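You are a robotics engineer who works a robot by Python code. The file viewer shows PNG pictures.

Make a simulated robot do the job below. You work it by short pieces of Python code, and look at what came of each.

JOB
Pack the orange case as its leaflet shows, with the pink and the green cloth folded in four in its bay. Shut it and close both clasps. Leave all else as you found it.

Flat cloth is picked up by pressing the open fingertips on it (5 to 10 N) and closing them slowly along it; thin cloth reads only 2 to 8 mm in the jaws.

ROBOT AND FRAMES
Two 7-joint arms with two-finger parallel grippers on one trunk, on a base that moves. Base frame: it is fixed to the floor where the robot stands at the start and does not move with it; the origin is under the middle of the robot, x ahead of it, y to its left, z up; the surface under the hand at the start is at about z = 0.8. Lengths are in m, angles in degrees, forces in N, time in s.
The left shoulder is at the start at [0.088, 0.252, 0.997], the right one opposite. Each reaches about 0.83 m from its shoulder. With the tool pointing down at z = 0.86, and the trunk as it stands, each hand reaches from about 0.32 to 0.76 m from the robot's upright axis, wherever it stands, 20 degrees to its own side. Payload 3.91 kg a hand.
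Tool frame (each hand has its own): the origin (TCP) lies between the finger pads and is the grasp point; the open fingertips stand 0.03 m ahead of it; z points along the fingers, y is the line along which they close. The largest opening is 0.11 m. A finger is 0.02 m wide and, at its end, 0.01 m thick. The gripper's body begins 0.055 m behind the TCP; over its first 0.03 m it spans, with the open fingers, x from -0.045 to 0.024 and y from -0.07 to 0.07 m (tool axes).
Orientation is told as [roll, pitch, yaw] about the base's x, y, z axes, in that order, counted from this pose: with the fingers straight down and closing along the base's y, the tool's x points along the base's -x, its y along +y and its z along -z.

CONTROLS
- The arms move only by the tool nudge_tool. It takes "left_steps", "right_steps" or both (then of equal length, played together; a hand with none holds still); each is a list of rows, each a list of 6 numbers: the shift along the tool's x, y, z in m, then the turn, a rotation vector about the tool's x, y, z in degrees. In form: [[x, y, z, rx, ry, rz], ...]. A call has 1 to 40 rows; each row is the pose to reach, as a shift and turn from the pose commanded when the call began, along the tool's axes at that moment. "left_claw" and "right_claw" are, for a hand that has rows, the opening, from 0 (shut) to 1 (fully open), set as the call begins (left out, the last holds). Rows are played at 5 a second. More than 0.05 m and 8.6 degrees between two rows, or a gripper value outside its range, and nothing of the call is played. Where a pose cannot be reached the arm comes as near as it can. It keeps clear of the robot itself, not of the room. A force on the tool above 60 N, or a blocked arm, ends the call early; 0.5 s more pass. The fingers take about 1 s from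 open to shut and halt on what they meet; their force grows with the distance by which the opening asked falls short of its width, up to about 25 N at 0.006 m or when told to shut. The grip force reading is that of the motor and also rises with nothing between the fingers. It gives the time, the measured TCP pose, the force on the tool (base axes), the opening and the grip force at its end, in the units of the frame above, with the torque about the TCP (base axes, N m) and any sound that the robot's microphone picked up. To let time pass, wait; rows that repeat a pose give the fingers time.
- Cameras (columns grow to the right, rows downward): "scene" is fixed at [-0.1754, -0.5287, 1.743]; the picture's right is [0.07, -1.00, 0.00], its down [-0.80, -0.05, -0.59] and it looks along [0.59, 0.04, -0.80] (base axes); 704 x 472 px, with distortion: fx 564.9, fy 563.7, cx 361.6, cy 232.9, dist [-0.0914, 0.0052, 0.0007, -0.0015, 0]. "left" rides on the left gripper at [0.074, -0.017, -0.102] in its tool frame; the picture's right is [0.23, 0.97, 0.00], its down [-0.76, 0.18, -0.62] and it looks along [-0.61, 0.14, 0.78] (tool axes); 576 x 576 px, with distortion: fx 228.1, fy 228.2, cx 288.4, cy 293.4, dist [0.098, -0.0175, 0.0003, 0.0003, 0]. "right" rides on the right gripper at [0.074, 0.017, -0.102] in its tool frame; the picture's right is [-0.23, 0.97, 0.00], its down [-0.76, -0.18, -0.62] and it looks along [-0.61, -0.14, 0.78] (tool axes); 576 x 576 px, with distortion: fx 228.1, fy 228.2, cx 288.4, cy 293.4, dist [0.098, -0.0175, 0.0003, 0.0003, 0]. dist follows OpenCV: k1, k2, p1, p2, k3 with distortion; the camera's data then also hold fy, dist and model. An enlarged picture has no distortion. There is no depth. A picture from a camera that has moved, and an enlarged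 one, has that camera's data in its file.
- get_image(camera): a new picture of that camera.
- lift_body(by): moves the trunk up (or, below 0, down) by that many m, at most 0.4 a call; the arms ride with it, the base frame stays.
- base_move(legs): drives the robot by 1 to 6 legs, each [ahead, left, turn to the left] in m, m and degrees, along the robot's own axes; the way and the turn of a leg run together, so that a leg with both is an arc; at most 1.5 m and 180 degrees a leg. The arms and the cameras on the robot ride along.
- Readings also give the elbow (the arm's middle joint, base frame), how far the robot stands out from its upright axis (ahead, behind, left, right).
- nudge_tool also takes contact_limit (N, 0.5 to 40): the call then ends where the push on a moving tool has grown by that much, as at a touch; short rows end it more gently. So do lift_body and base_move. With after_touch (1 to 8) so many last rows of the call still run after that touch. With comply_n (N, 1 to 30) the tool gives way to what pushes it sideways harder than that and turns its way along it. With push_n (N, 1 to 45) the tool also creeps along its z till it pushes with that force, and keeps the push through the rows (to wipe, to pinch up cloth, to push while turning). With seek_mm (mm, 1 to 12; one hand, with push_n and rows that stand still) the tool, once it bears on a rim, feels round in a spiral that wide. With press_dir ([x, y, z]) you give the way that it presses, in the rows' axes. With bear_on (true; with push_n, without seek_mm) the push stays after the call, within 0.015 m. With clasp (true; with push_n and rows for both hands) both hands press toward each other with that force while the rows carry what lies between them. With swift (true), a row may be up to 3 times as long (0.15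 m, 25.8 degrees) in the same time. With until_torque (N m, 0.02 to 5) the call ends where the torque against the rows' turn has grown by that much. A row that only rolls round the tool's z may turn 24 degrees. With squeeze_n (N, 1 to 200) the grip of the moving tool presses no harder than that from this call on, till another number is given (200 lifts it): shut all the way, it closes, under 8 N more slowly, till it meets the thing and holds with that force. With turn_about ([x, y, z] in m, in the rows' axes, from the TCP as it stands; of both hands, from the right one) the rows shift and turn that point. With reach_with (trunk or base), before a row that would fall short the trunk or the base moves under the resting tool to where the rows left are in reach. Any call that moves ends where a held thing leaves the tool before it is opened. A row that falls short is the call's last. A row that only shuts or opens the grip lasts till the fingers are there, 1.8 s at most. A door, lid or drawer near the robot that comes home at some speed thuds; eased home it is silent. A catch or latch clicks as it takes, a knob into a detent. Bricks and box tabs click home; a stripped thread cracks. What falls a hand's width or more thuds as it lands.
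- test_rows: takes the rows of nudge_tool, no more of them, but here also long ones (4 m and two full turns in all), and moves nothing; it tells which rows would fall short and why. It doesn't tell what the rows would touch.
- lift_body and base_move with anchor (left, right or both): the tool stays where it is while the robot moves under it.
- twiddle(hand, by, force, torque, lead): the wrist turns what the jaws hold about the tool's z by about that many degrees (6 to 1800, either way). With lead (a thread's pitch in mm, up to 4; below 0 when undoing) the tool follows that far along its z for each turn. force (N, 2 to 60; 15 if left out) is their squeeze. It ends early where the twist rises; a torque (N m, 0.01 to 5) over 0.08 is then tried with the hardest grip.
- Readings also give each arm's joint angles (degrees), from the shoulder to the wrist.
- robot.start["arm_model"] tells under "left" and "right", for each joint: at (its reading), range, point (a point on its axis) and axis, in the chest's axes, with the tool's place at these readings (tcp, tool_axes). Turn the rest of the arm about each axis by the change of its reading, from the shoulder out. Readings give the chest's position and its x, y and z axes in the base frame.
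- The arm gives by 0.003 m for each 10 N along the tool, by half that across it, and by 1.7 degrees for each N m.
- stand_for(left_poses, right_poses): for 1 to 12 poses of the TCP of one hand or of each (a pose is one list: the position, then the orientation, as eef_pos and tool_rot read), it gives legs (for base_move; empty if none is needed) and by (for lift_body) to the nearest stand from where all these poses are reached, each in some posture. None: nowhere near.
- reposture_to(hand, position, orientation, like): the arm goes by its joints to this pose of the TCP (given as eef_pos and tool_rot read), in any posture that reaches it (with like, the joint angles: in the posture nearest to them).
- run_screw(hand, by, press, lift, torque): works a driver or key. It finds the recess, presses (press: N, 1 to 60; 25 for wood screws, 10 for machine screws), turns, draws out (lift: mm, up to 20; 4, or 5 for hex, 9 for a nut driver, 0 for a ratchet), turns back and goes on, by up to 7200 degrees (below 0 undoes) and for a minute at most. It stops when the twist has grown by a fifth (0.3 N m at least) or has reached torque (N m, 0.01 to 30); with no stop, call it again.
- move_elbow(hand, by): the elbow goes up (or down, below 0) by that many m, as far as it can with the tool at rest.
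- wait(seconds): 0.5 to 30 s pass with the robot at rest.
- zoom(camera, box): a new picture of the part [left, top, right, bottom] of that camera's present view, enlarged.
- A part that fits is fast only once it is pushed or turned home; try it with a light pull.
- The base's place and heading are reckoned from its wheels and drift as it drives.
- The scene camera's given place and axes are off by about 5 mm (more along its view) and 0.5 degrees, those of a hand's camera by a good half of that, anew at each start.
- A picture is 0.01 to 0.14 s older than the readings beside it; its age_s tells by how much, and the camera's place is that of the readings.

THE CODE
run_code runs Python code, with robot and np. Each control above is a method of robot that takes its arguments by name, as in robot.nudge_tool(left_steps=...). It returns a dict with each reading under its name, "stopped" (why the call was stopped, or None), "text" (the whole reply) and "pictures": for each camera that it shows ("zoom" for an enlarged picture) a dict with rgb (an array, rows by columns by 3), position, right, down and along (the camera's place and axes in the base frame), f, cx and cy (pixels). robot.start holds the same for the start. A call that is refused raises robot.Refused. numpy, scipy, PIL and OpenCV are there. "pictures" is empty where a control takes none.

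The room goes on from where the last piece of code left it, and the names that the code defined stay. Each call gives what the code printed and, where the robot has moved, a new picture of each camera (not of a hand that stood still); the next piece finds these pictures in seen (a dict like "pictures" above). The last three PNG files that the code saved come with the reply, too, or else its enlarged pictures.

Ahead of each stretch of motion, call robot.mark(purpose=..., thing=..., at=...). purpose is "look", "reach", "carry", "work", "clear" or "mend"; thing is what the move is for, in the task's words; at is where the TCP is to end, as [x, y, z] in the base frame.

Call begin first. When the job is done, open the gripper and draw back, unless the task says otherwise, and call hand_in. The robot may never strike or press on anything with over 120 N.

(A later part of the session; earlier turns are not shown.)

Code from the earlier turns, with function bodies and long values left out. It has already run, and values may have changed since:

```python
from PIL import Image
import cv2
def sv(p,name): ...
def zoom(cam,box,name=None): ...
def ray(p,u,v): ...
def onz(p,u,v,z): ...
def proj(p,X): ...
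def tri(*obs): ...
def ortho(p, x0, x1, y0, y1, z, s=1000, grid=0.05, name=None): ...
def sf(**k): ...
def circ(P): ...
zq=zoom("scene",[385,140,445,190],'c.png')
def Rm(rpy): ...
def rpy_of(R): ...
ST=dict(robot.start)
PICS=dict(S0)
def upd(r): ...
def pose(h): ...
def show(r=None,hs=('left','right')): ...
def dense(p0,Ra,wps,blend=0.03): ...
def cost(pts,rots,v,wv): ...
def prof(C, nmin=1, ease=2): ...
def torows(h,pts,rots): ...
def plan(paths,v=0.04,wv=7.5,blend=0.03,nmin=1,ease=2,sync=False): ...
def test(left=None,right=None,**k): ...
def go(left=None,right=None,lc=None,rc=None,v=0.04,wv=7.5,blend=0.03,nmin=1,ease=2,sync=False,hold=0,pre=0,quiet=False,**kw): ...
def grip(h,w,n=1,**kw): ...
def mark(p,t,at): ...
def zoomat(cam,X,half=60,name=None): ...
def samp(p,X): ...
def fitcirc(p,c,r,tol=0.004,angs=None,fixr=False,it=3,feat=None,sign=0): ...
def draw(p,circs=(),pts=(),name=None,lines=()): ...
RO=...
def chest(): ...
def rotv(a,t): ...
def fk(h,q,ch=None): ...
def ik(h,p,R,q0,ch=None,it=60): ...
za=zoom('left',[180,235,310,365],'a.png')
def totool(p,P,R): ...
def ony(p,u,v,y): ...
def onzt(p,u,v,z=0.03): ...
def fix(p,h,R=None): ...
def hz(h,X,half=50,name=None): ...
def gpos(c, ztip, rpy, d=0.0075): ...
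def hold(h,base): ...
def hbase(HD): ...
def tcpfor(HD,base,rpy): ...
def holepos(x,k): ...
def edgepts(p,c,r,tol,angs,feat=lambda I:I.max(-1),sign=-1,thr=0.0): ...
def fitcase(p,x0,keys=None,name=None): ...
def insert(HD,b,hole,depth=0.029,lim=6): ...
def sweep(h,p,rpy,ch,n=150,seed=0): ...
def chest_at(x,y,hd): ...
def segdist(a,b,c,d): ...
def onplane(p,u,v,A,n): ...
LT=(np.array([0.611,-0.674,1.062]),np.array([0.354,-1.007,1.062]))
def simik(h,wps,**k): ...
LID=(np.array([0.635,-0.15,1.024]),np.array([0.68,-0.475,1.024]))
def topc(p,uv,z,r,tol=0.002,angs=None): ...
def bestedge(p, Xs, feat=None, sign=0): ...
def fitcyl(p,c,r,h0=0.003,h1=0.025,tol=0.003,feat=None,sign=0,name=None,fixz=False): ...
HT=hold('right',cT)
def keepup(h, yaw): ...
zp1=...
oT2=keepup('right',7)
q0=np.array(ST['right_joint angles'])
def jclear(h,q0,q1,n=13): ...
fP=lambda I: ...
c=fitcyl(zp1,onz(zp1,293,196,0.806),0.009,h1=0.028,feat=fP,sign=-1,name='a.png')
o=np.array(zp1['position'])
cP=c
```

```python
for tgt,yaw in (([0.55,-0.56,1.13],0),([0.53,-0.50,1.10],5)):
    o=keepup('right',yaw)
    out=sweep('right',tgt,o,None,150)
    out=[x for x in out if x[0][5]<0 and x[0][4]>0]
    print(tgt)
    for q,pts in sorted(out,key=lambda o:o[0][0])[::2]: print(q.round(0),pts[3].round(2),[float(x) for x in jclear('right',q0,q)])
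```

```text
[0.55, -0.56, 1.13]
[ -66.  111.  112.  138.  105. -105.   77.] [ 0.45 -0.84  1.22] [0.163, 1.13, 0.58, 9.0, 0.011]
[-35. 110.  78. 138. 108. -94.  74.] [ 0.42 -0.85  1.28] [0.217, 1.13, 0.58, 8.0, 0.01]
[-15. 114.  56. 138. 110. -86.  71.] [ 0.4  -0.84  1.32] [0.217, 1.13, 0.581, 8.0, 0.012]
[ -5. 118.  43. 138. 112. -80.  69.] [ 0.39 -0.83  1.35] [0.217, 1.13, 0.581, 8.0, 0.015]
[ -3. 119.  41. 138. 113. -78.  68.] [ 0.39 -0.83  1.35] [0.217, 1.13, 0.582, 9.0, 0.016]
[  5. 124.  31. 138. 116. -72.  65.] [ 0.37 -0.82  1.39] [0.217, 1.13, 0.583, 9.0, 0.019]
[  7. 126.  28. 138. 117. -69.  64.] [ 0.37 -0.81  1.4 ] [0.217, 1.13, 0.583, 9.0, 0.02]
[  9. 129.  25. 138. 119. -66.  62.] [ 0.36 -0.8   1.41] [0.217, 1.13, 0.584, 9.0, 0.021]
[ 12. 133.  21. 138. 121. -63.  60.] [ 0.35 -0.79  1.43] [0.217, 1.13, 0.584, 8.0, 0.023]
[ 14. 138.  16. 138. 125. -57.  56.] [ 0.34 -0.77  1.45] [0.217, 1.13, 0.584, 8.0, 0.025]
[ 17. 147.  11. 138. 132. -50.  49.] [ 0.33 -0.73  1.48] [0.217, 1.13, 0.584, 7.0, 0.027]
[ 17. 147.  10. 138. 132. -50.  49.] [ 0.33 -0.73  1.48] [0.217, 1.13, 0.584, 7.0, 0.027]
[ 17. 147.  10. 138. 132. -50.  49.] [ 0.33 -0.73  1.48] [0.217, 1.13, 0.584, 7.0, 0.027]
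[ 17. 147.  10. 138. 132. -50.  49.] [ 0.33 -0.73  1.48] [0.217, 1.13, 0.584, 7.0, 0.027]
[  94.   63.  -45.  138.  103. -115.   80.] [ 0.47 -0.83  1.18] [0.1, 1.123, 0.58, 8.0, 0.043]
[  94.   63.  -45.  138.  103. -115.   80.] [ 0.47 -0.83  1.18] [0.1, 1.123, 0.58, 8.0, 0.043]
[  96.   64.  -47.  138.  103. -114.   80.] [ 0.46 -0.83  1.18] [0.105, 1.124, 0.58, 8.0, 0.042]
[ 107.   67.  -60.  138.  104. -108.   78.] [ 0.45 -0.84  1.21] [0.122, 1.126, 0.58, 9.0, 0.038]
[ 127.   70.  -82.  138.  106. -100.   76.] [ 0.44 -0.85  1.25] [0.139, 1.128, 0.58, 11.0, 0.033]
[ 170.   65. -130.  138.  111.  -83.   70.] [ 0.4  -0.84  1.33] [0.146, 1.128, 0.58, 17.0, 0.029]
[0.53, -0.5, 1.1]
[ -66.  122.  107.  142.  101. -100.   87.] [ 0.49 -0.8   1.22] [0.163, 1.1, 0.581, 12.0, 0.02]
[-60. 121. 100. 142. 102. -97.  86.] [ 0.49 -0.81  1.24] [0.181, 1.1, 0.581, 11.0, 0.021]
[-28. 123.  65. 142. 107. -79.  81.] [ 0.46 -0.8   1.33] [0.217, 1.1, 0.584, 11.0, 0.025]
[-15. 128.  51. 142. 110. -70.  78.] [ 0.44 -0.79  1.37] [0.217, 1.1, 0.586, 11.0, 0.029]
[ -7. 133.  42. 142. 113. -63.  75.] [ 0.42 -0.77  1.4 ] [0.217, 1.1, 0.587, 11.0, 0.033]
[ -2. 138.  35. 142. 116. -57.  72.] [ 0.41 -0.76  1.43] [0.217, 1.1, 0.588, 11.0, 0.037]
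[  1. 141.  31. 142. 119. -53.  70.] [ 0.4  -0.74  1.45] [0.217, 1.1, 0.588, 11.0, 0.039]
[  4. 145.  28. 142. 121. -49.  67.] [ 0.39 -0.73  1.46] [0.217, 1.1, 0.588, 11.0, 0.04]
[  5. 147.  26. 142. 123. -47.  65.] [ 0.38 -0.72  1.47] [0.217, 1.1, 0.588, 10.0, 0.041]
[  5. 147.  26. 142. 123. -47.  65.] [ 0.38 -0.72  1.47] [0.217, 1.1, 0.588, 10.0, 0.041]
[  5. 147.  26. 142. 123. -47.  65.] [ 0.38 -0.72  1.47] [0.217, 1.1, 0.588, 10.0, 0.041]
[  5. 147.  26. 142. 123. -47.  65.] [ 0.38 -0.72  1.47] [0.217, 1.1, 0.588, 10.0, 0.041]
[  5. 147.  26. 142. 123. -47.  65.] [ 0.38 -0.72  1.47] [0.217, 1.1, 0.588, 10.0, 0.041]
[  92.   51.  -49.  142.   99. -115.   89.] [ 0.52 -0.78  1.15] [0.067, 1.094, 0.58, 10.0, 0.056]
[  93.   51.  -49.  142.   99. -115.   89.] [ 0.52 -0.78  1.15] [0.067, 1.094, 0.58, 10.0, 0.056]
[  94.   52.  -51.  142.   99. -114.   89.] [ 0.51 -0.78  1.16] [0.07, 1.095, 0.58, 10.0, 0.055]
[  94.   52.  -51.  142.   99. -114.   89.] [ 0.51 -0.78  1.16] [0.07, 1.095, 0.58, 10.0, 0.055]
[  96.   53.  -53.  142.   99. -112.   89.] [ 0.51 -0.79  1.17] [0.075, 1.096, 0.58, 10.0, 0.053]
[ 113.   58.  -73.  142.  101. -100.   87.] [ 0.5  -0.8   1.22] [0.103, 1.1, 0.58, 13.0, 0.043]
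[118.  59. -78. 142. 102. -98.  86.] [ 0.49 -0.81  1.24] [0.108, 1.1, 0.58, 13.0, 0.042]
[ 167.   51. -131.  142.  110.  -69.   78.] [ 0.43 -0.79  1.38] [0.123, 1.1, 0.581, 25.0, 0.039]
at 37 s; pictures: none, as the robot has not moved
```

```python
oP=[0,-8,15]; gP=gpos(cP,0.832,oP,d=0.009)
mark('reach','purple tube',gP)
r=go(left=[(gP+[0,0,0.04],oP),(gP,oP)],v=0.02,blend=0.01)
zp2=hz('left',cP+[0,0,0.03],50)
c=fitcyl(zp2,cP,0.009,h1=0.025,tol=0.002,feat=fP,sign=-1)
if np.linalg.norm((c-cP)[:2])<0.003:
    grip('left',0)
    zp3=hz('left',cP+[0,0,0.03],50)
    cP2=fitcyl(zp3,c,0.009,h1=0.02,tol=0.002,feat=fP,sign=-1,name='a.png')
```

```text
left [0.6665, 0.0554, 0.8615] [0.1, -8.1, 15.0] F [0.0, 0.2, 0.2] w 0.0361 g 0.1 elb [0.3941, 0.2107, 1.1391] q [95.0, 53.0, -95.3, 96.9, -108.3, 69.7, -123.6]
cyl [0.6709 0.0574 0.8044] inl 0.8 1.0
left [0.6665, 0.0554, 0.8617] [0.1, -8.1, 15.0] F [0.0, 0.1, 0.5] w 0.0166 g 25.0 elb [0.3941, 0.2107, 1.1391] q [95.0, 53.0, -95.3, 96.9, -108.3, 69.7, -123.6]
cyl [0.6709 0.0565 0.8049] inl 0.78 1.0
at 40 s; pictures: scene, left, a.png
```

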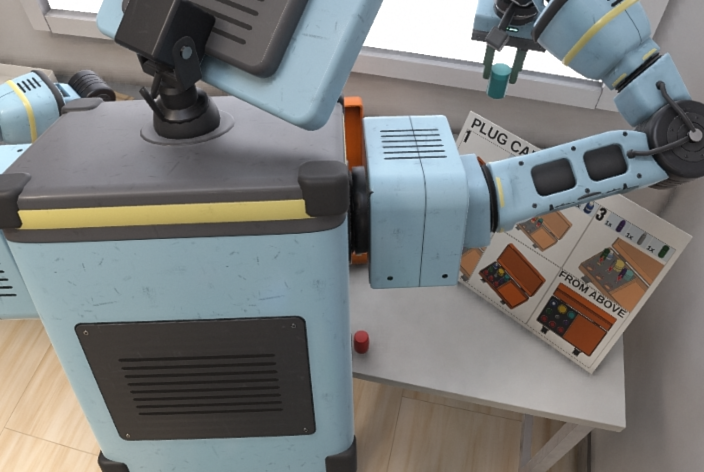

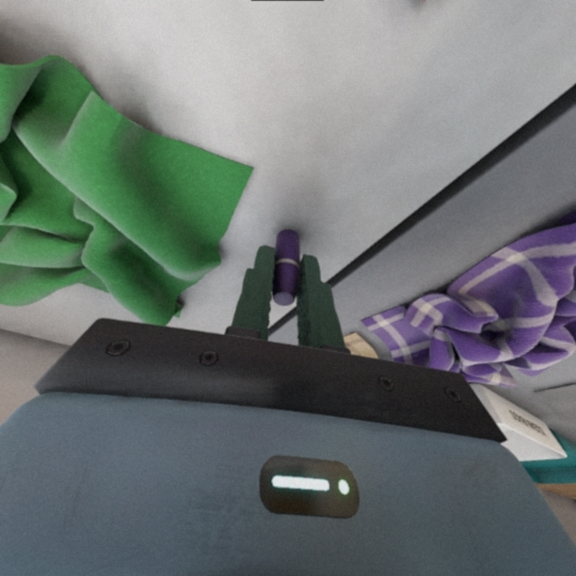

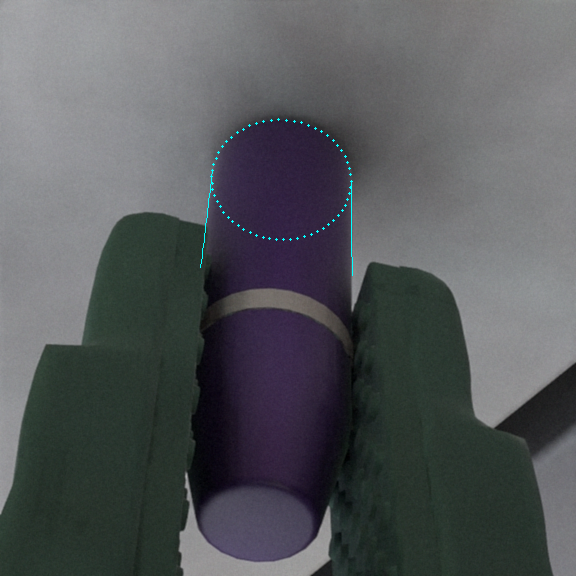

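```python
HP=hold('left',[0.6705,0.0565,0.8052])
PL,RL=pose('left')
mark('carry','purple tube',[0.585,-0.01,1.0])
r=go(left=[(PL+[0,0,0.07],RL),([0.585,-0.01,1.0],keepup('left',5))],blend=0.05)
mark('carry','teal tin',[0.38,-0.61,1.19])
r=upd(robot.base_move(legs=[[-0.147,0.135,-6.5]])); show(r); print(ST['robot x, y, heading'])
```

```text
left [0.5851, -0.0097, 1.0005] [0.2, -8.2, 5.0] F [-0.2, 0.1, -0.2] w 0.0166 g 24.9 elb [0.37, 0.2319, 1.1918] q [107.1, 59.5, -89.2, 124.2, -99.3, 86.0, -116.6]
left [0.4624, 0.0695, 1.0] [0.2, -8.3, -1.6] F [-0.2, 0.2, -0.2] w 0.0166 g 25.0 elb [0.2769, 0.3339, 1.1911] q [107.0, 59.5, -89.2, 124.2, -99.4, 86.0, -116.6]
right [0.3775, -0.6152, 1.1899] [0.0, -6.4, -17.0] F [0.2, 0.3, -0.5] w 0.0317 g 25.9 elb [0.1209, -0.768, 1.2609] q [5.4, 98.3, 43.9, 121.0, 107.7, -106.7, 54.6]
[0.0371, -0.1902, -0.0]
at 44 s; pictures: scene, right, left
```

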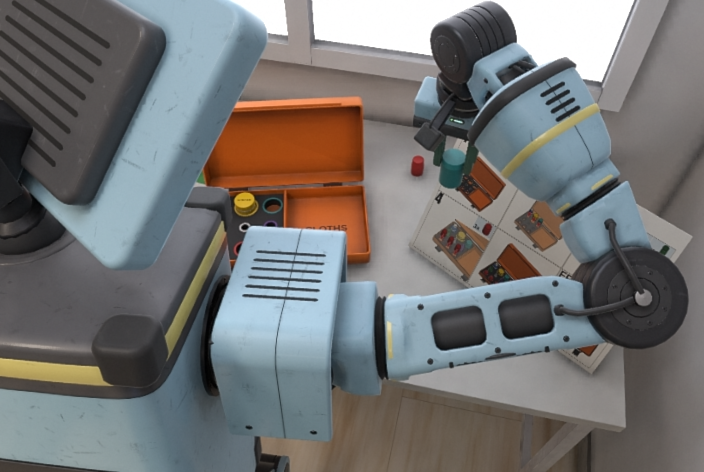

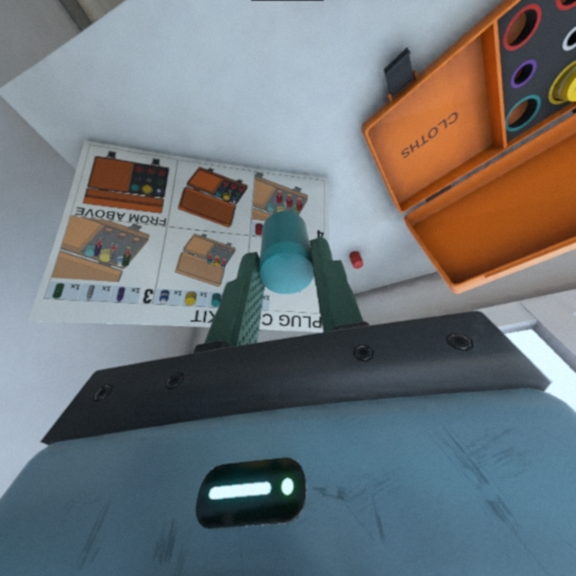

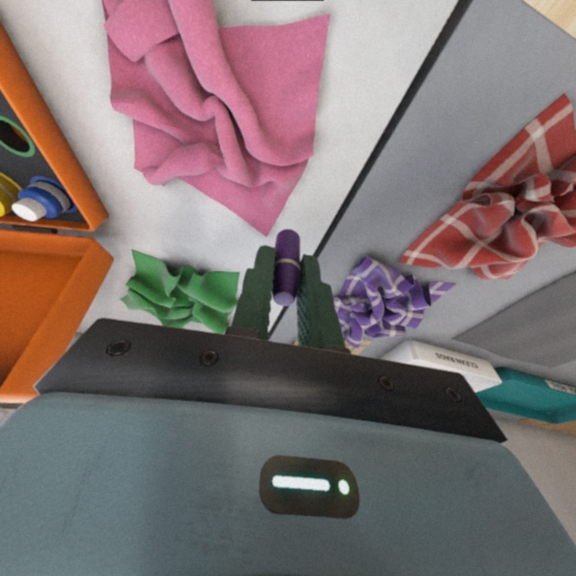

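```python
PICS.update(seen)
q0=np.array(ST['right_joint angles']); oT2=keepup('right',7)
for tgt,like in (([0.49,-0.32,1.05],[112,20,-90,105,105,-90,75]),([0.44,-0.42,1.10],[120,45,-80,120,105,-95,65]),([0.42,-0.5,1.13],[125,60,-80,120,105,-100,55])):
    q1,e,pts=ik('right',np.array(tgt),Rm(oT2),like); c=jclear('right',q0,q1); print(q1.round(0),[float(x) for x in c])
    if c[0]<0.13 or c[2]>0.52: continue
    mark('carry','teal tin',tgt)
    try:
        r=upd(robot.reposture_to(hand='right',position=tgt,orientation=[float(x) for x in oT2],like=[float(x) for x in q1])); show(r); break
    except robot.Refused as ex: print('refused',ex)
```

```text
[117.  36. -92. 112.  90. -88.  69.] [0.25, 1.05, 0.49, 24.0, 0.081]
refused it found no way there; nothing moved
[118.  56. -83. 125.  97. -96.  63.] [0.276, 1.097, 0.44, 16.0, 0.056]
refused it found no way there; nothing moved
[ 123.   69.  -81.  126.  101. -100.   51.] [0.31, 1.123, 0.42, 11.0, 0.041]
refused it found no way there; nothing moved
at 44 s; pictures: scene
```

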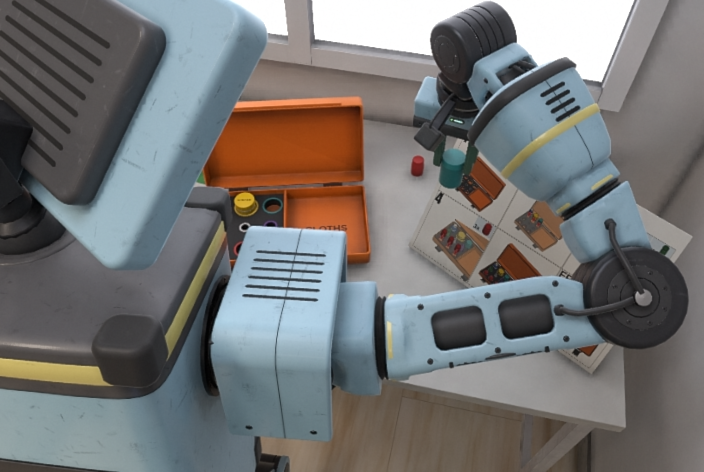

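```python
tgt=[0.48,-0.30,1.05]
test(right=[(tgt,oT2)])
mark('carry','teal tin',tgt)
try:
    r=upd(robot.reposture_to(hand='right',position=tgt,orientation=[float(x) for x in oT2])); show(r)
except robot.Refused as ex: print('refused',ex)
```

```text
11 rows: every row is in reach
left [0.4627, 0.0693, 0.9995] [0.2, -8.2, -1.6] F [0.0, 0.0, 0.2] w 0.0166 g 24.1 elb [0.2769, 0.3339, 1.1911] q [107.0, 59.5, -89.2, 124.2, -99.4, 86.0, -116.6]
right [0.4798, -0.2998, 1.0496] [0.2, -6.4, 6.8] F [0.2, -0.1, -0.2] w 0.0317 g 25.5 elb [0.3739, -0.5989, 1.245] q [-61.2, 146.6, 86.1, 113.2, 91.5, -86.0, 73.0]
at 47 s; pictures: scene, right
```

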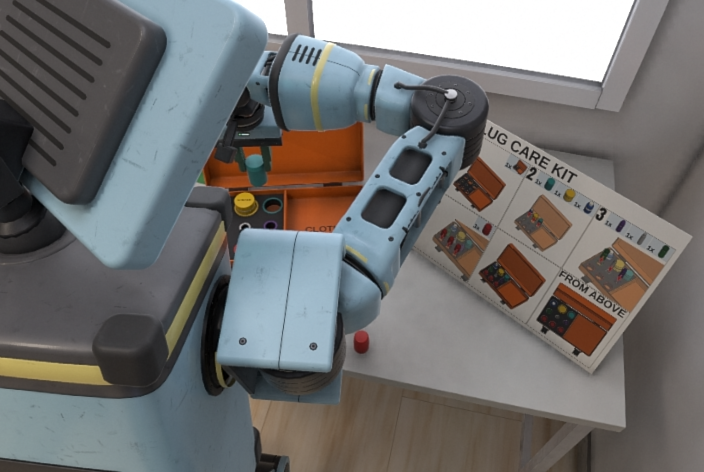

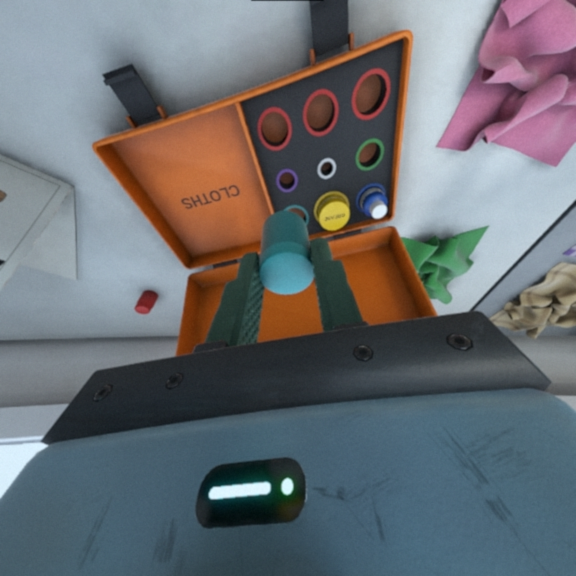

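```python
PICS.update(seen)
z6=fix(zoom('right',[230,60,410,240]),'right')
CX=fitcase(z6,np.r_[onz(fix(PICS['right'],'right'),327,168,0.822),0]); print(holepos(CX,'teal'))
ht=holepos(CX,'teal'); tT=tcpfor(HT,ht+[0,0,0.012],oT2)
test(right=[(tT+[-0.015,0,0.06],oT2),(tT,oT2),(tT-[0,0,0.032],oT2)])
tgt=[float(x) for x in tT+[-0.02,0,0.075]]
test(right=[(tgt,oT2)])
print(sf(right_poses=[list(map(float,tT-[0,0,0.032]))+[float(x) for x in oT2]]))
out=sweep('right',tgt,oT2,None,120)
for q,pts in sorted(out,key=lambda o:o[1][3][2])[::4]: print(q.round(0),pts[3].round(2))
```

```text
case [ 0.4971 -0.2453  0.8211  0.7263] n 357 inl 0.97
[ 0.5583 -0.2917  0.8211]
8 rows: right hand would fall short: row 2, 3, 4, 5, 6, 7, 8 (row 2: joint 1, 2 at its end (1 is at the shoulder); short by 0.023 m and 0.0 degrees; another posture of the arm reaches the last pose; with reach_with the robot looks for a place from which the rows are in reach)
5 rows: right hand would fall short: row 2, 3, 4, 5 (row 2: joint 1, 2 at its end (1 is at the shoulder); short by 0.022 m and 0.0 degrees; another posture of the arm reaches the last pose; with reach_with the robot looks for a place from which the rows are in reach)
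legs: []
by: 0.0
[  74.   18.  -49.  100. -129.  115. -129.] [ 0.36 -0.52  1.03]
[  75.   19.  -51.  100.   52. -114.   52.] [ 0.36 -0.53  1.03]
[  77.   21.  -55.  100.   56. -111.   54.] [ 0.36 -0.54  1.04]
[  80.   23.  -59.  100.   59. -108.   56.] [ 0.37 -0.55  1.06]
[  85.   25.  -65.  100. -116.  103. -122.] [ 0.37 -0.56  1.08]
[ 94.  28. -78. 100.  72. -94.  62.] [ 0.38 -0.57  1.13]
[ 114.   28. -103.  100.   86.  -76.   66.] [ 0.39 -0.57  1.22]
[ 141.   12. -141.  100.  -64.   44. -121.] [ 0.38 -0.49  1.35]
[ 145.    7. -147.  100.  124.  -38.   54.] [ 0.37 -0.46  1.37]
at 47 s; pictures: scene, 166_zoom.png
```

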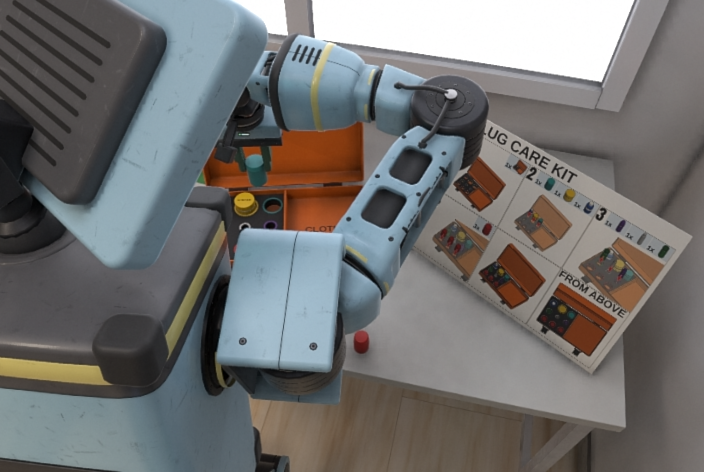

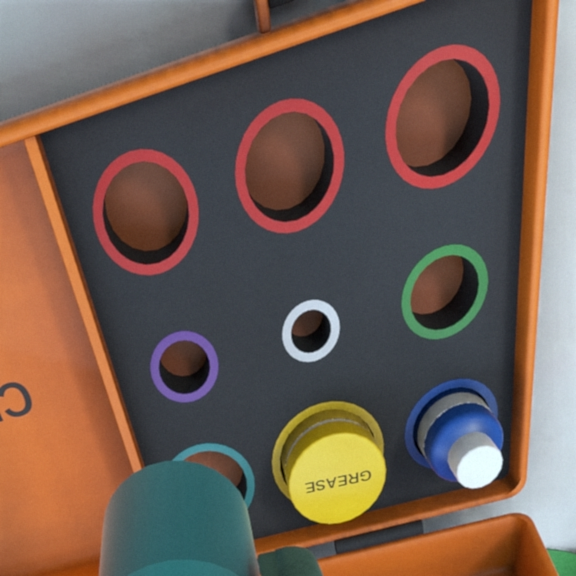

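```python
hp=holepos(CX,'purple')+[0.004,0,0.007]
for base in ((0.05,-0.18,15),(0.06,-0.17,15),(0.04,-0.19,18)):
    ch=chest_at(*base); print(base)
    q=np.array(ST['right_joint angles'])
    for P in (pose('right')[0],tT+[-0.015,0,0.06],tT,tT-[0,0,0.032]):
        q,e,pts=ik('right',P,Rm(oT2),q,ch); print('  R',q.round(0),round(e,4),pts[3].round(2))
    o=keepup('left',-15); q=np.array(ST['left_joint angles'])
    for P in ([0.46,-0.1,1.0],[0.48,-0.25,0.95],tcpfor(HP,hp-[0,0,0.019],o)):
        q,e,pts=ik('left',np.array(P),Rm(o),q,ch)
    print('  L',q.round(0),round(e,4),pts[3].round(2))
```

```text
(0.05, -0.18, 15)
  R [-59. 124.  85. 131.  91. -88.  82.] 0.0 [ 0.43 -0.61  1.24]
  R [-66. 128.  74. 118.  80. -76.  75.] 0.0 [ 0.44 -0.59  1.21]
  R [-66. 133.  63. 111.  77. -65.  75.] 0.0001 [ 0.46 -0.57  1.21]
  R [-66. 136.  57. 109.  76. -59.  77.] 0.0 [ 0.46 -0.55  1.2 ]
  L [  91.  -23.  -97.   58. -112.   78. -124.] 0.0228 [ 0.32 -0.01  1.07]
(0.06, -0.17, 15)
  R [-59. 121.  85. 134.  91. -89.  83.] 0.0001 [ 0.43 -0.61  1.24]
  R [-66. 126.  74. 120.  80. -76.  76.] 0.0 [ 0.45 -0.59  1.21]
  R [-66. 130.  63. 114.  76. -66.  76.] 0.0001 [ 0.46 -0.57  1.2 ]
  R [-66. 133.  57. 112.  74. -60.  78.] 0.0 [ 0.47 -0.55  1.2 ]
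  L [  83.  -23.  -87.   59. -124.   85. -125.] 0.0256 [0.35 0.01 1.11]
(0.04, -0.19, 18)
  R [-59. 121.  85. 131.  91. -89.  83.] 0.0001 [ 0.43 -0.61  1.24]
  R [-66. 126.  74. 118.  80. -76.  76.] 0.0 [ 0.45 -0.59  1.21]
  R [-66. 130.  63. 112.  77. -66.  76.] 0.0001 [ 0.46 -0.57  1.2 ]
  R [-66. 133.  57. 109.  75. -60.  78.] 0.0 [ 0.47 -0.55  1.2 ]
  L [  84.  -23.  -88.   56. -122.   83. -129.] 0.0342 [0.32 0.   1.11]
at 47 s; pictures: none, as the robot has not moved
```

```python
def chain(h,poses,ch,q=None):
    q=np.array(ST[h+'_joint angles']) if q is None else q
    for P,o in poses:
        q,e,pts=ik(h,np.array(P,float),Rm(o),q,ch)
        print('  ',h[0],np.round(P,3),q.round(0),round(e,4),pts[3].round(2),'lid',round(segdist(pts[3],pts[5],*LID),3),'leaf',round(segdist(pts[3],pts[5],*LT),3))
    return q
for base in ((0.037,-0.19,13),(0.037,-0.19,16)):
    ch=chest_at(*base); print(base)
    chain('right',[(tT,oT2),(tT-[0,0,0.032],oT2),([0.5,-0.45,1.0],[0,-10,0]),([0.62,-0.57,1.1],[0,-10,-10]),([0.69,-0.595,0.95],[0,-12,-20]),([0.69,-0.595,0.86],[0,-12,-20])],ch)
ch=chest(); print('left at this stand')
o=keepup('left',-5)
chain('left',[([0.46,-0.1,1.0],o),(tcpfor(HP,hp-[0,0,0.019],o),o),([0.35,-0.3,0.95],[0,-5,-30]),([0.285,-0.328,0.87],[0,-5,-40]),([0.496,-0.245,0.87],[0,-5,0]),([0.35,-0.3,0.95],[0,-5,-30]),([0.315,-0.374,0.87],[0,-12,-50]),([0.49,-0.195,0.87],[0,-12,0]),([0.31,-0.15,0.86],[0,-3,0])],ch);
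```

```text
(0.037, -0.19, 13)
   r [ 0.556 -0.292  0.894] [-66. 138.  63. 106.  80. -64.  73.] 0.0 [ 0.44 -0.56  1.21] lid 0.132 leaf 0.248
   r [ 0.556 -0.292  0.862] [-66. 141.  57. 103.  79. -58.  74.] 0.0 [ 0.45 -0.55  1.2 ] lid 0.121 leaf 0.25
   r [ 0.5  -0.45  1.  ] [-41. 104.  55. 129.  82. -76.  66.] 0.0001 [ 0.31 -0.71  1.24] lid 0.264 leaf 0.278
   r [ 0.62 -0.57  1.1 ] [-34. 107.  59.  95.  94. -86.  42.] 0.0 [ 0.31 -0.7   1.26] lid 0.293 leaf 0.247
   r [ 0.69  -0.595  0.95 ] [-54. 117.  54.  76.  94. -62.  45.] 0.0 [ 0.37 -0.66  1.23] lid 0.157 leaf 0.119
   r [ 0.69  -0.595  0.86 ] [-66. 122.  52.  70.  96. -50.  45.] 0.0 [ 0.39 -0.64  1.2 ] lid 0.112 leaf 0.082
(0.037, -0.19, 16)
   r [ 0.556 -0.292  0.894] [-66. 133.  63. 109.  78. -65.  74.] 0.0 [ 0.45 -0.56  1.21] lid 0.132 leaf 0.241
   r [ 0.556 -0.292  0.862] [-66. 136.  57. 107.  77. -59.  76.] 0.0 [ 0.46 -0.55  1.2 ] lid 0.121 leaf 0.242
   r [ 0.5  -0.45  1.  ] [-41.  98.  56. 131.  81. -80.  66.] 0.0001 [ 0.31 -0.71  1.22] lid 0.264 leaf 0.268
   r [ 0.62 -0.57  1.1 ] [-33. 101.  62.  97.  91. -90.  43.] 0.0 [ 0.32 -0.71  1.24] lid 0.293 leaf 0.244
   r [ 0.69  -0.595  0.95 ] [-53. 112.  53.  79.  91. -63.  46.] 0.0 [ 0.37 -0.67  1.23] lid 0.157 leaf 0.118
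   r [ 0.69  -0.595  0.86 ] [-65. 116.  51.  73.  94. -50.  47.] 0.0 [ 0.39 -0.65  1.2 ] lid 0.112 leaf 0.081
left at this stand
   l [ 0.46 -0.1   1.  ] [ 107.   31.  -89.  117. -100.   89.  -99.] 0.0002 [0.38 0.21 1.19] lid 0.265 leaf 0.616
   l [ 0.504 -0.296  0.866] [  95.   -6.  -97.   72. -111.   79. -103.] 0.0 [ 0.4  -0.    1.11] lid 0.179 leaf 0.402
   l [ 0.35 -0.3   0.95] [ 101.   -4.  -94.  105. -104.   88. -101.] 0.0 [0.41 0.01 1.15] lid 0.285 leaf 0.477
   l [ 0.285 -0.328  0.87 ] [  93.  -12. -104.  103. -113.   82. -102.] 0.0 [ 0.39 -0.03  1.1 ] lid 0.283 leaf 0.492
   l [ 0.496 -0.245  0.87 ] [  95.    3.  -97.   82. -108.   80.  -98.] 0.0 [0.41 0.05 1.11] lid 0.171 leaf 0.449
   l [ 0.35 -0.3   0.95] [ 101.   -4.  -94.  105. -104.   88. -101.] 0.0 [0.41 0.01 1.15] lid 0.285 leaf 0.477
   l [ 0.315 -0.374  0.87 ] [  94.  -16. -104.   95. -117.   76. -115.] 0.0 [ 0.38 -0.05  1.11] lid 0.282 leaf 0.461
   l [ 0.49  -0.195  0.87 ] [  96.   12.  -99.   96. -117.   79.  -91.] 0.0 [0.4  0.1  1.12] lid 0.192 leaf 0.505
   l [ 0.31 -0.15  0.86] [  90.   19. -104.  127. -119.   87.  -69.] 0.0 [0.39 0.14 1.09] lid 0.324 leaf 0.609
at 47 s; pictures: none, as the robot has not moved
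```

```python
mark('carry','teal tin',tT)
r=upd(robot.base_move(legs=[[0,0,15]],anchor='right')); show(r); print(ST['robot x, y, heading'])
z6=fix(zoom('right',[230,60,410,240]),'right'); CX=fitcase(z6,CX)
ht=holepos(CX,'teal'); tT=tcpfor(HT,ht+[0,0,0.011],oT2)
w=[(tT+[-0.012,0,0.06],oT2),(tT,oT2)]
rr=test(right=w+[(tT-[0,0,0.032],oT2)])
if 'fall short' not in rr['text']:
    r=go(right=w,v=0.035)
    z6=fix(zoom('right',[170,40,450,320]),'right'); CX=fitcase(z6,CX,name='a.png')
    z5=hz('right',hbase(HT)+[0,0,0.012],50); b=hbase(HT); ht=holepos(CX,'teal')
    chk=fitcirc(z5,b,0.0165,0.0012,angs=np.arange(140,235,3),fixr=True,feat=lambda I:I[...,1]-I[...,0],sign=-1); print(b,chk)
    print(ht,fitcirc(z5,ht,RO['teal'],0.001,angs=np.arange(100,270,4),fixr=True))
    draw(z5,[(b,0.0165),(ht,RO['teal'])],name='b.png')
```

```text
left [0.3817, 0.1698, 0.9997] [0.2, -8.3, 13.3] F [0.0, 0.2, 0.0] w 0.0166 g 25.0 elb [0.134, 0.378, 1.191] q [106.9, 59.5, -89.3, 124.2, -99.4, 85.9, -116.6]
right [0.4792, -0.3007, 1.0502] [0.0, -6.6, 6.9] F [0.4, 0.2, -0.2] w 0.0317 g 25.2 elb [0.4189, -0.609, 1.2431] q [-58.1, 125.9, 83.6, 127.9, 91.4, -87.5, 81.6]
[0.0367, -0.191, 15.0]
case [ 0.4963 -0.2466  0.8212  0.5563] n 356 inl 0.97
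8 rows: every row is in reach
right [0.5555, -0.2935, 0.8931] [0.0, -6.5, 6.9] F [0.0, 0.1, 0.1] w 0.0317 g 24.8 elb [0.4508, -0.5539, 1.229] q [-60.4, 137.5, 55.4, 108.1, 81.5, -59.6, 75.2]
case [ 0.4971 -0.2471  0.8215  0.6124] n 202 inl 0.98
[ 0.5574 -0.2932  0.8324] (array([ 0.5577, -0.2939,  0.8324]), 0.0165, 1.0)
[ 0.5582 -0.2936  0.8215] (array([ 0.5583, -0.2936,  0.8215]), np.float64(0.021255704961165287), 1.0)
at 52 s; pictures: scene, right, left, a.png, b.png
```

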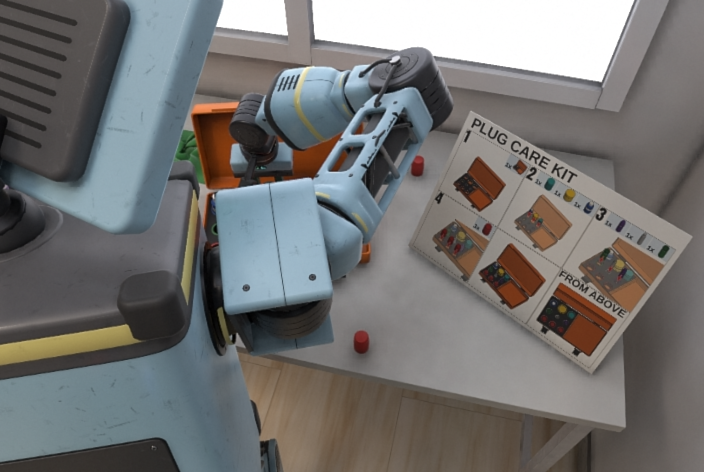

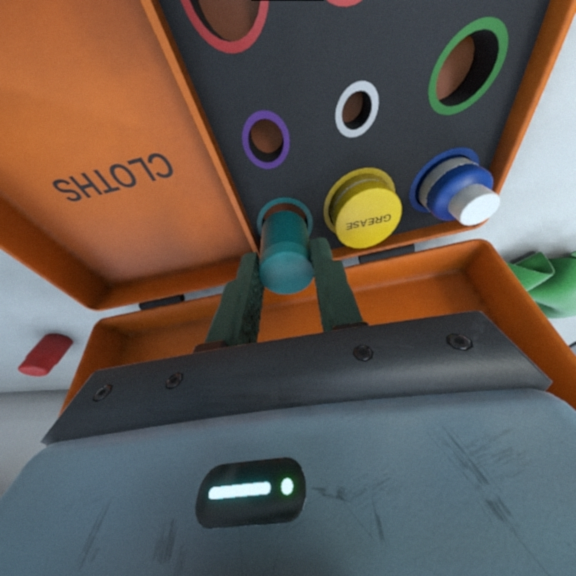

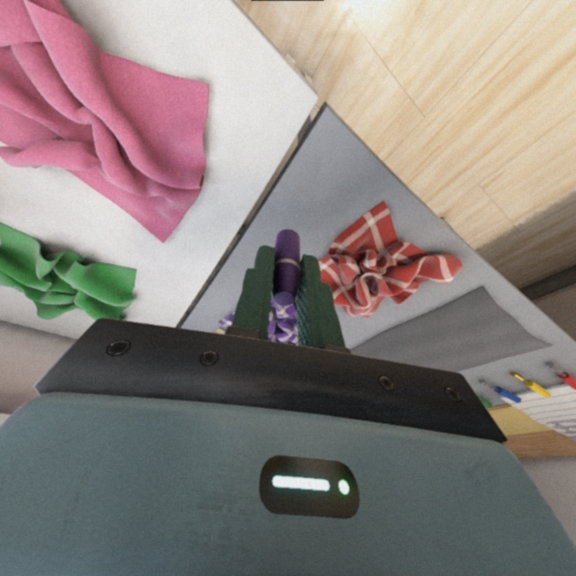

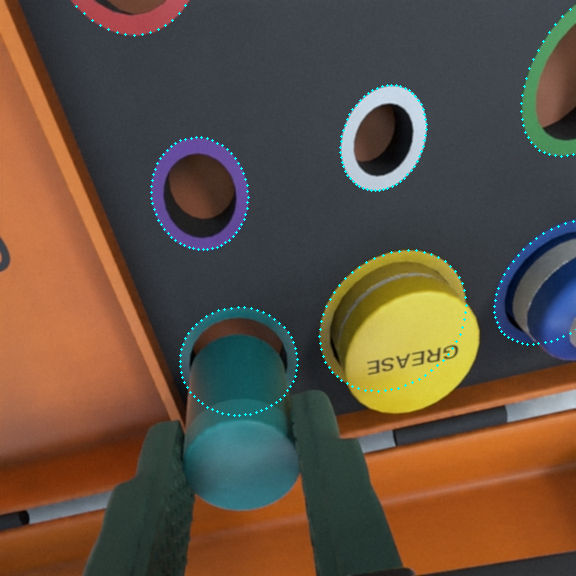

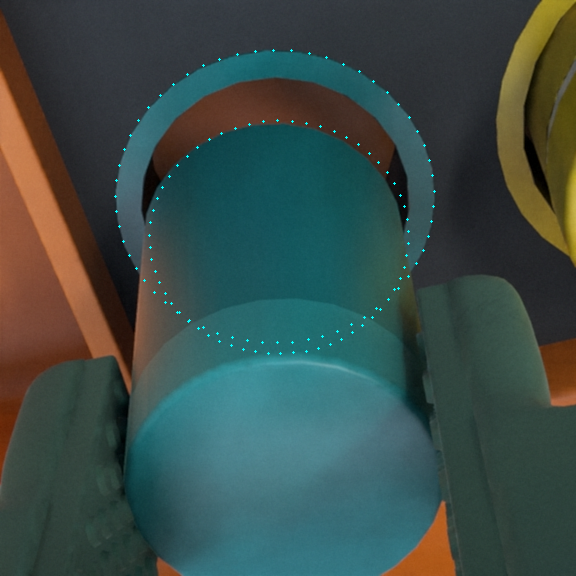

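```python
r=insert(HT,chk[0],ht,depth=0.025,lim=5)
z5=hz('right',hbase(HT)+[0,0,0.03],50,'a.png')
pr=fix(PICS['right'],'right'); print(proj(pr,[[0.695,-0.596,0.80]]))
```

```text
STOPPED: stopped in row 9 (right hand): the force on the tool changed by as much as was asked; the commanded pose now lies on the row's line, as far along as the tool got
right [0.5552, -0.2937, 0.8632] [0.0, -6.5, 6.9] F [0.0, 0.2, 0.5] w 0.0317 g 24.5 elb [0.4559, -0.546, 1.2149] q [-63.5, 139.0, 53.8, 105.9, 78.9, -56.5, 76.3]
base depth under foam 0.019
[[ 37.42   361.8229]]
at 54 s; pictures: scene, right, a.png
```

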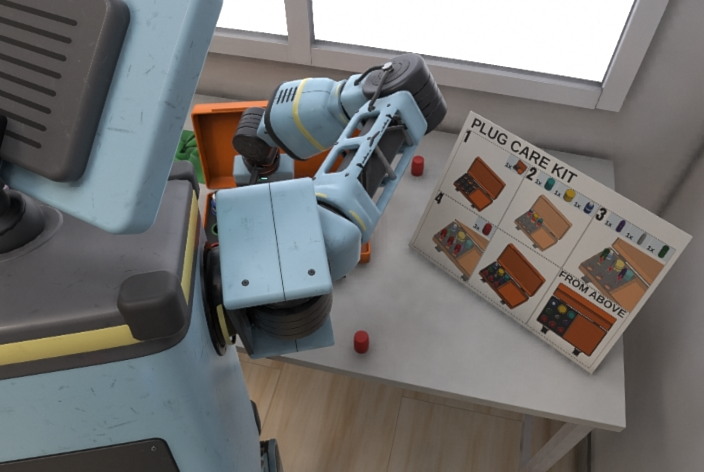

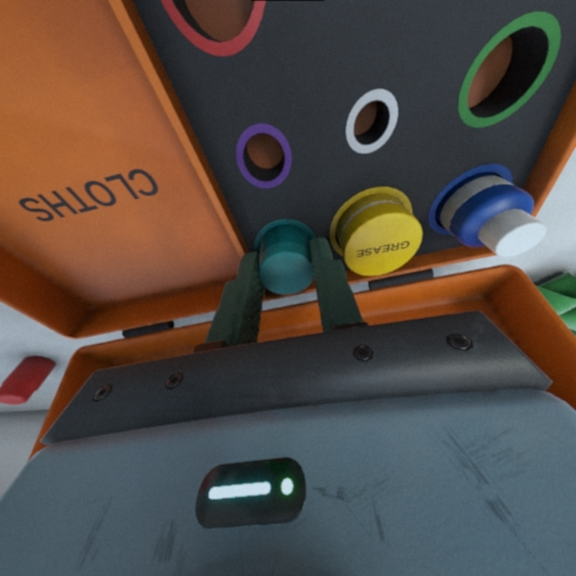

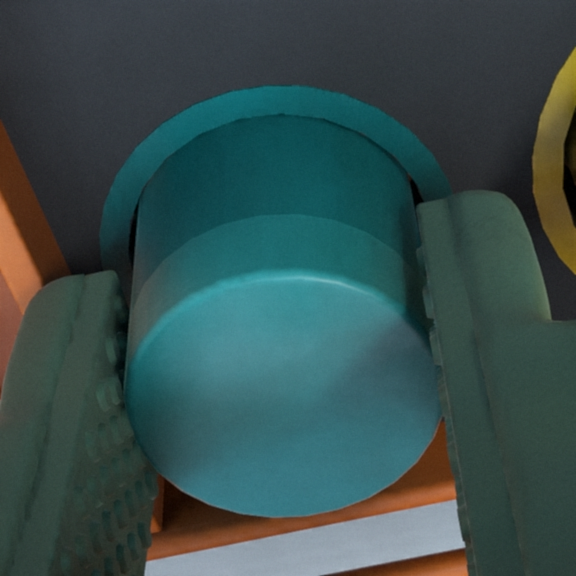

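```python
LID=(np.array([0.62,-0.15,1.024]),np.array([0.66,-0.478,1.024]))
LID2=(np.array([0.66,-0.478,1.024]),np.array([0.695,-0.474,1.017]))
def clr(pts): return round(min(segdist(pts[3],pts[5],*LID),segdist(pts[3],pts[5],*LID2)),3),round(segdist(pts[3],pts[5],*LT),3)
for o in ([0,0,0],[0,6,0],[0,-8,-30],[0,-10,-50]):
    g=gpos([0.696,-0.596],0.83,o)
    out=[x for x in sweep('right',g,o,None,50) if x[1][3][2]>1.2]
    print(o)
    for q,pts in sorted(out,key=lambda o:o[1][3][1])[::2]: print('  ',q.round(0),pts[3].round(2),clr(pts))
```

```text
[0, 0, 0]
   [-63. 130.  35.  55. 128. -56.   5.] [ 0.43 -0.6   1.21] (np.float64(0.125), np.float64(0.084))
   [-57. 142.   5.  55. -19.  48. 172.] [ 0.45 -0.55  1.23] (np.float64(0.122), np.float64(0.098))
   [-57. 143.   4.  55. 164. -48. -10.] [ 0.45 -0.55  1.24] (np.float64(0.122), np.float64(0.099))
   [-57. 147.  -5.  55.  -4.  47. 164.] [ 0.46 -0.53  1.24] (np.float64(0.12), np.float64(0.102))
   [118.  19. 147.  55.  39.  52. 144.] [ 0.48 -0.46  1.22] (np.float64(0.11), np.float64(0.111))
   [113.  14. 134.  55.  57.  58. 138.] [ 0.48 -0.44  1.2 ] (np.float64(0.102), np.float64(0.113))
[0, 6, 0]
   [-63. 143.  10.  43. -19.  60. 170.] [ 0.46 -0.54  1.21] (np.float64(0.121), np.float64(0.104))
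   [-63. 144.   7.  43. 164. -60. -10.] [ 0.46 -0.54  1.21] (np.float64(0.12), np.float64(0.105))
   [-63. 147.  -0.  43.  -7.  59. 166.] [ 0.46 -0.52  1.21] (np.float64(0.119), np.float64(0.108))
[0, -8, -30]
   [ 122.   54. -146.   66.  -67.   48. -132.] [ 0.42 -0.62  1.22] (np.float64(0.106), np.float64(0.088))
   [-51. 146.  -4.  66. 164. -33.  24.] [ 0.45 -0.54  1.26] (np.float64(0.106), np.float64(0.104))
   [-51. 146.  -4.  66. 164. -33.  24.] [ 0.45 -0.54  1.26] (np.float64(0.106), np.float64(0.104))
   [122.  16. 147.  66.  44.  38. 168.] [ 0.48 -0.44  1.24] (np.float64(0.1), np.float64(0.111))
   [117.   9. 134.  66.  64.  46. 160.] [ 0.48 -0.41  1.22] (np.float64(0.094), np.float64(0.111))
   [114.   7. 130.  66.  70.  49. 158.] [ 0.48 -0.4   1.21] (np.float64(0.091), np.float64(0.111))
[0, -10, -50]
   [ 121.   52. -145.   67.  -72.   49. -107.] [ 0.42 -0.61  1.22] (np.float64(0.093), np.float64(0.1))
   [ 122.   52. -146.   67.  108.  -49.   73.] [ 0.42 -0.61  1.22] (np.float64(0.093), np.float64(0.1))
   [ 122.   52. -147.   67.  -71.   49. -107.] [ 0.42 -0.61  1.22] (np.float64(0.093), np.float64(0.1))
   [-51. 147.  -3.  67. 157. -33.  51.] [ 0.46 -0.53  1.26] (np.float64(0.093), np.float64(0.117))
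   [-51. 147.  -3.  67. 157. -33.  51.] [ 0.46 -0.53  1.26] (np.float64(0.093), np.float64(0.117))
at 54 s; pictures: none, as the robot has not moved
```

```python
pts=fk('right',ST['right_joint angles'])[2]
zz=zoom('scene',[220,30,490,212])
im=draw(zz)
W=pts[5];E=pts[3]; a=(E-W)/np.linalg.norm(E-W); v=W-np.array(zz['position']); n=np.cross(a,v); n/=np.linalg.norm(n)
for s in (0,0.05,0.08,0.11,0.15,0.2,0.25,0.308):
    for rr,col in ((0,(255,0,0)),(0.05,(0,255,0)),(-0.05,(0,255,0)),(0.07,(255,255,0)),(-0.07,(255,255,0))):
        u,vv=proj(zz,W+a*s+n*rr)[0]; cv2.circle(im,(int(u),int(vv)),3,col,-1)
Image.fromarray(im).save('a.png')
```

```text
at 54 s; pictures: a.png
```

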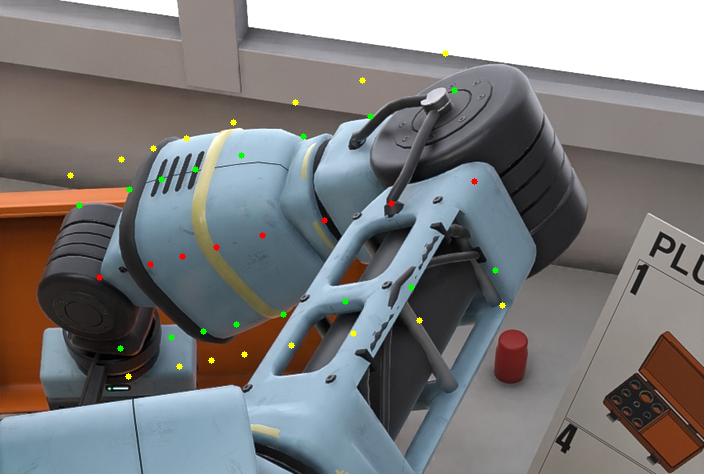

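```python
PR,RR=pose('right'); oR=[0,-5,-20]
gR=gpos([0.697,-0.595],0.830,oR)
w=[(PR+[0,0,0.05],RR),([0.53,-0.31,1.0],RR),([0.56,-0.47,1.12],[0,-5,-5]),([0.70,-0.585,1.12],oR),(gR+[0.002,0,0.10],oR)]
rr=test(right=w+[(gR,oR)],blend=0.06)
S=simik('right',w+[(gR,oR)])
for q,e,P in S[::5]: print(q.round(0),round(e,4),P[3].round(2),[float(x) for x in clr(P)])
if 'fall short' not in rr['text']:
    mark('clear','teal tin',PR+[0,0,0.05]); grip('right',0.040)
    mark('reach','red jar',gR)
    r=go(right=w,blend=0.06,pre=0)
    print(clr(fk('right',ST['right_joint angles'])[2]))
    zr1=hz('right',[0.697,-0.595,0.825],40,'a.png')
```

```text
21 rows: every row is in reach
[-64. 139.  54. 106.  79. -56.  76.] 0.0 [ 0.46 -0.55  1.22] [0.107, 0.252]
[-61. 138.  55. 108.  81. -59.  75.] 0.0 [ 0.45 -0.55  1.23] [0.116, 0.259]
[-58. 137.  56. 110.  84. -61.  75.] 0.0 [ 0.45 -0.56  1.24] [0.132, 0.267]
[-52. 133.  57. 115.  87. -65.  74.] 0.0001 [ 0.44 -0.58  1.26] [0.168, 0.281]
[-47. 130.  58. 118.  91. -70.  73.] 0.0001 [ 0.42 -0.6   1.28] [0.206, 0.294]
[-38. 118.  59. 117.  97. -80.  65.] 0.0 [ 0.37 -0.65  1.28] [0.256, 0.3]
[-30. 109.  60. 110. 101. -91.  56.] 0.0 [ 0.33 -0.69  1.28] [0.302, 0.3]
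[-33. 112.  59.  91. 100. -91.  48.] 0.0 [ 0.35 -0.68  1.28] [0.293, 0.272]
[-39. 120.  58.  68. 102. -88.  39.] 0.0 [ 0.38 -0.65  1.28] [0.295, 0.248]
[-47. 118.  57.  69. 102. -79.  38.] 0.0 [ 0.38 -0.65  1.26] [0.232, 0.189]
[-55. 118.  55.  68. 102. -69.  38.] 0.0 [ 0.39 -0.65  1.23] [0.168, 0.128]
[-62. 120.  55.  66. 103. -63.  38.] 0.0001 [ 0.4  -0.64  1.21] [0.135, 0.097]
[-66. 124.  49.  62. 108. -55.  35.] 0.0 [ 0.41 -0.63  1.2 ] [0.115, 0.08]
right [0.556, -0.2936, 0.8632] [0.0, -6.5, 6.9] F [0.0, 0.0, 0.0] w 0.0398 g 0.0 elb [0.4559, -0.546, 1.2149] q [-63.5, 139.0, 53.9, 105.7, 79.0, -56.5, 76.1]
right [0.698, -0.5936, 0.9598] [-0.2, -4.8, -19.7] F [0.3, 0.2, 0.2] w 0.0398 g 0.0 elb [0.3919, -0.6438, 1.2359] q [-53.3, 119.4, 51.4, 67.9, 104.0, -68.1, 37.4]
(np.float64(0.168), np.float64(0.13))
at 59 s; pictures: scene, right, a.png
```

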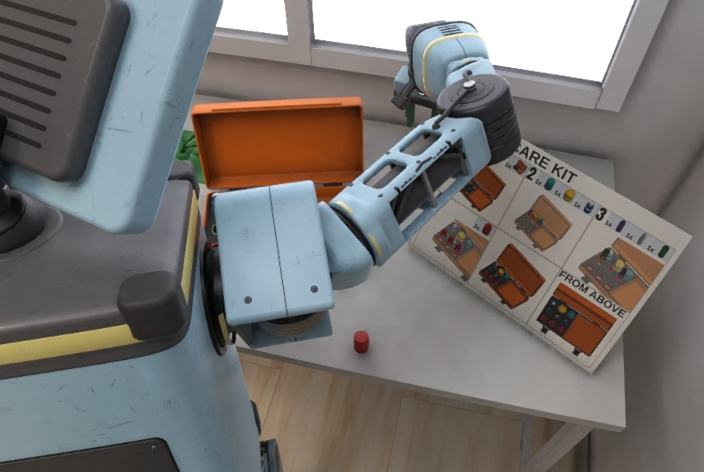

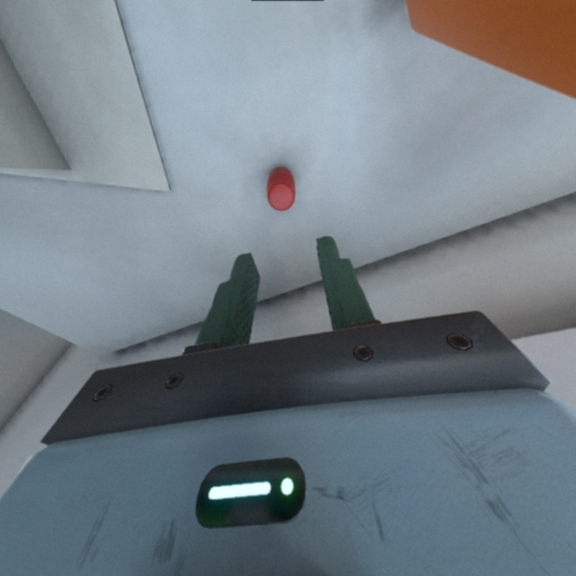

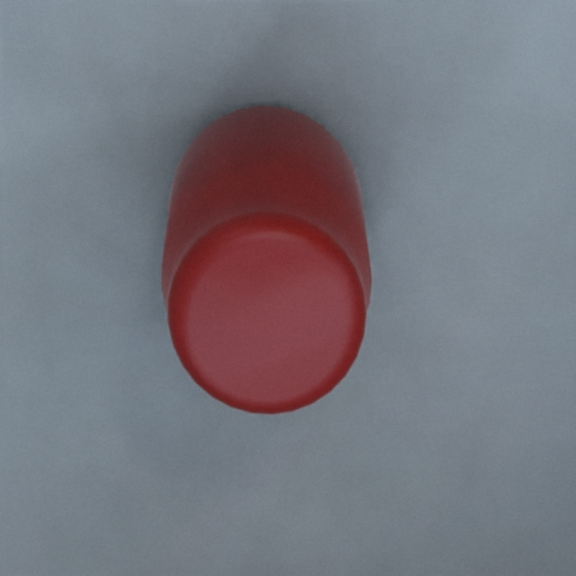

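```python
fR=lambda I:I[...,0]-I[...,1]
c=fitcyl(zr1,onz(zr1,267,200,0.799),0.014,h1=0.025,feat=fR,sign=-1,name='a.png'); cR=c
def zalong(p,uv,c,rad=0):
    oo,d=ray(p,*uv); t=(np.linalg.norm(c[:2]-oo[:2])-rad)/np.linalg.norm(d[:2]); return (oo+d*t)[2]
print('top',zalong(zr1,(267,318),c), fitcirc(zr1,onz(zr1,267,315,0.842),0.0128,0.0015,angs=np.arange(-100,60,4)))
cq=onz(zq,370,311,0.807); print('scene: shoulder',zalong(zq,(320,222),cq)-0.807,zalong(zq,(438,232),cq)-0.807,'top',zalong(zq,(382,182),cq)-0.807)
mark('reach','red jar',gR)
r=upd(robot.move_elbow(hand='right',by=0.045)); show(r,['right'])
gR=gpos(cR,0.828,oR)
for q,e,P in simik('right',[(gR,oR)])[::5]: print(q.round(0),round(e,4),P[3].round(2),[float(x) for x in clr(P)])
```

```text
cyl [ 0.6947 -0.5961  0.7968] inl 1.0 1.0
top 0.8374840936009584 (array([ 0.6934, -0.5948,  0.842 ]), np.float64(0.012355448244316336), 1.0)
scene: shoulder 0.028635796704997385 0.029423373017242183 top 0.04391023348266465
right [0.6979, -0.5937, 0.96] [-0.2, -4.9, -19.8] F [0.1, 0.0, -0.2] w 0.0398 g 0.0 elb [0.4041, -0.619, 1.2769] q [-41.3, 127.1, 25.9, 68.2, 121.3, -58.3, 32.9]
[-41. 127.  26.  68. 121. -58.  33.] 0.0 [ 0.4  -0.62  1.28] [0.168, 0.137]
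[-49. 128.  27.  67. 122. -53.  33.] 0.0001 [ 0.41 -0.61  1.25] [0.135, 0.105]
[-57. 129.  29.  63. 124. -47.  31.] 0.0002 [ 0.42 -0.61  1.22] [0.115, 0.085]
at 60 s; pictures: scene, a.png
```

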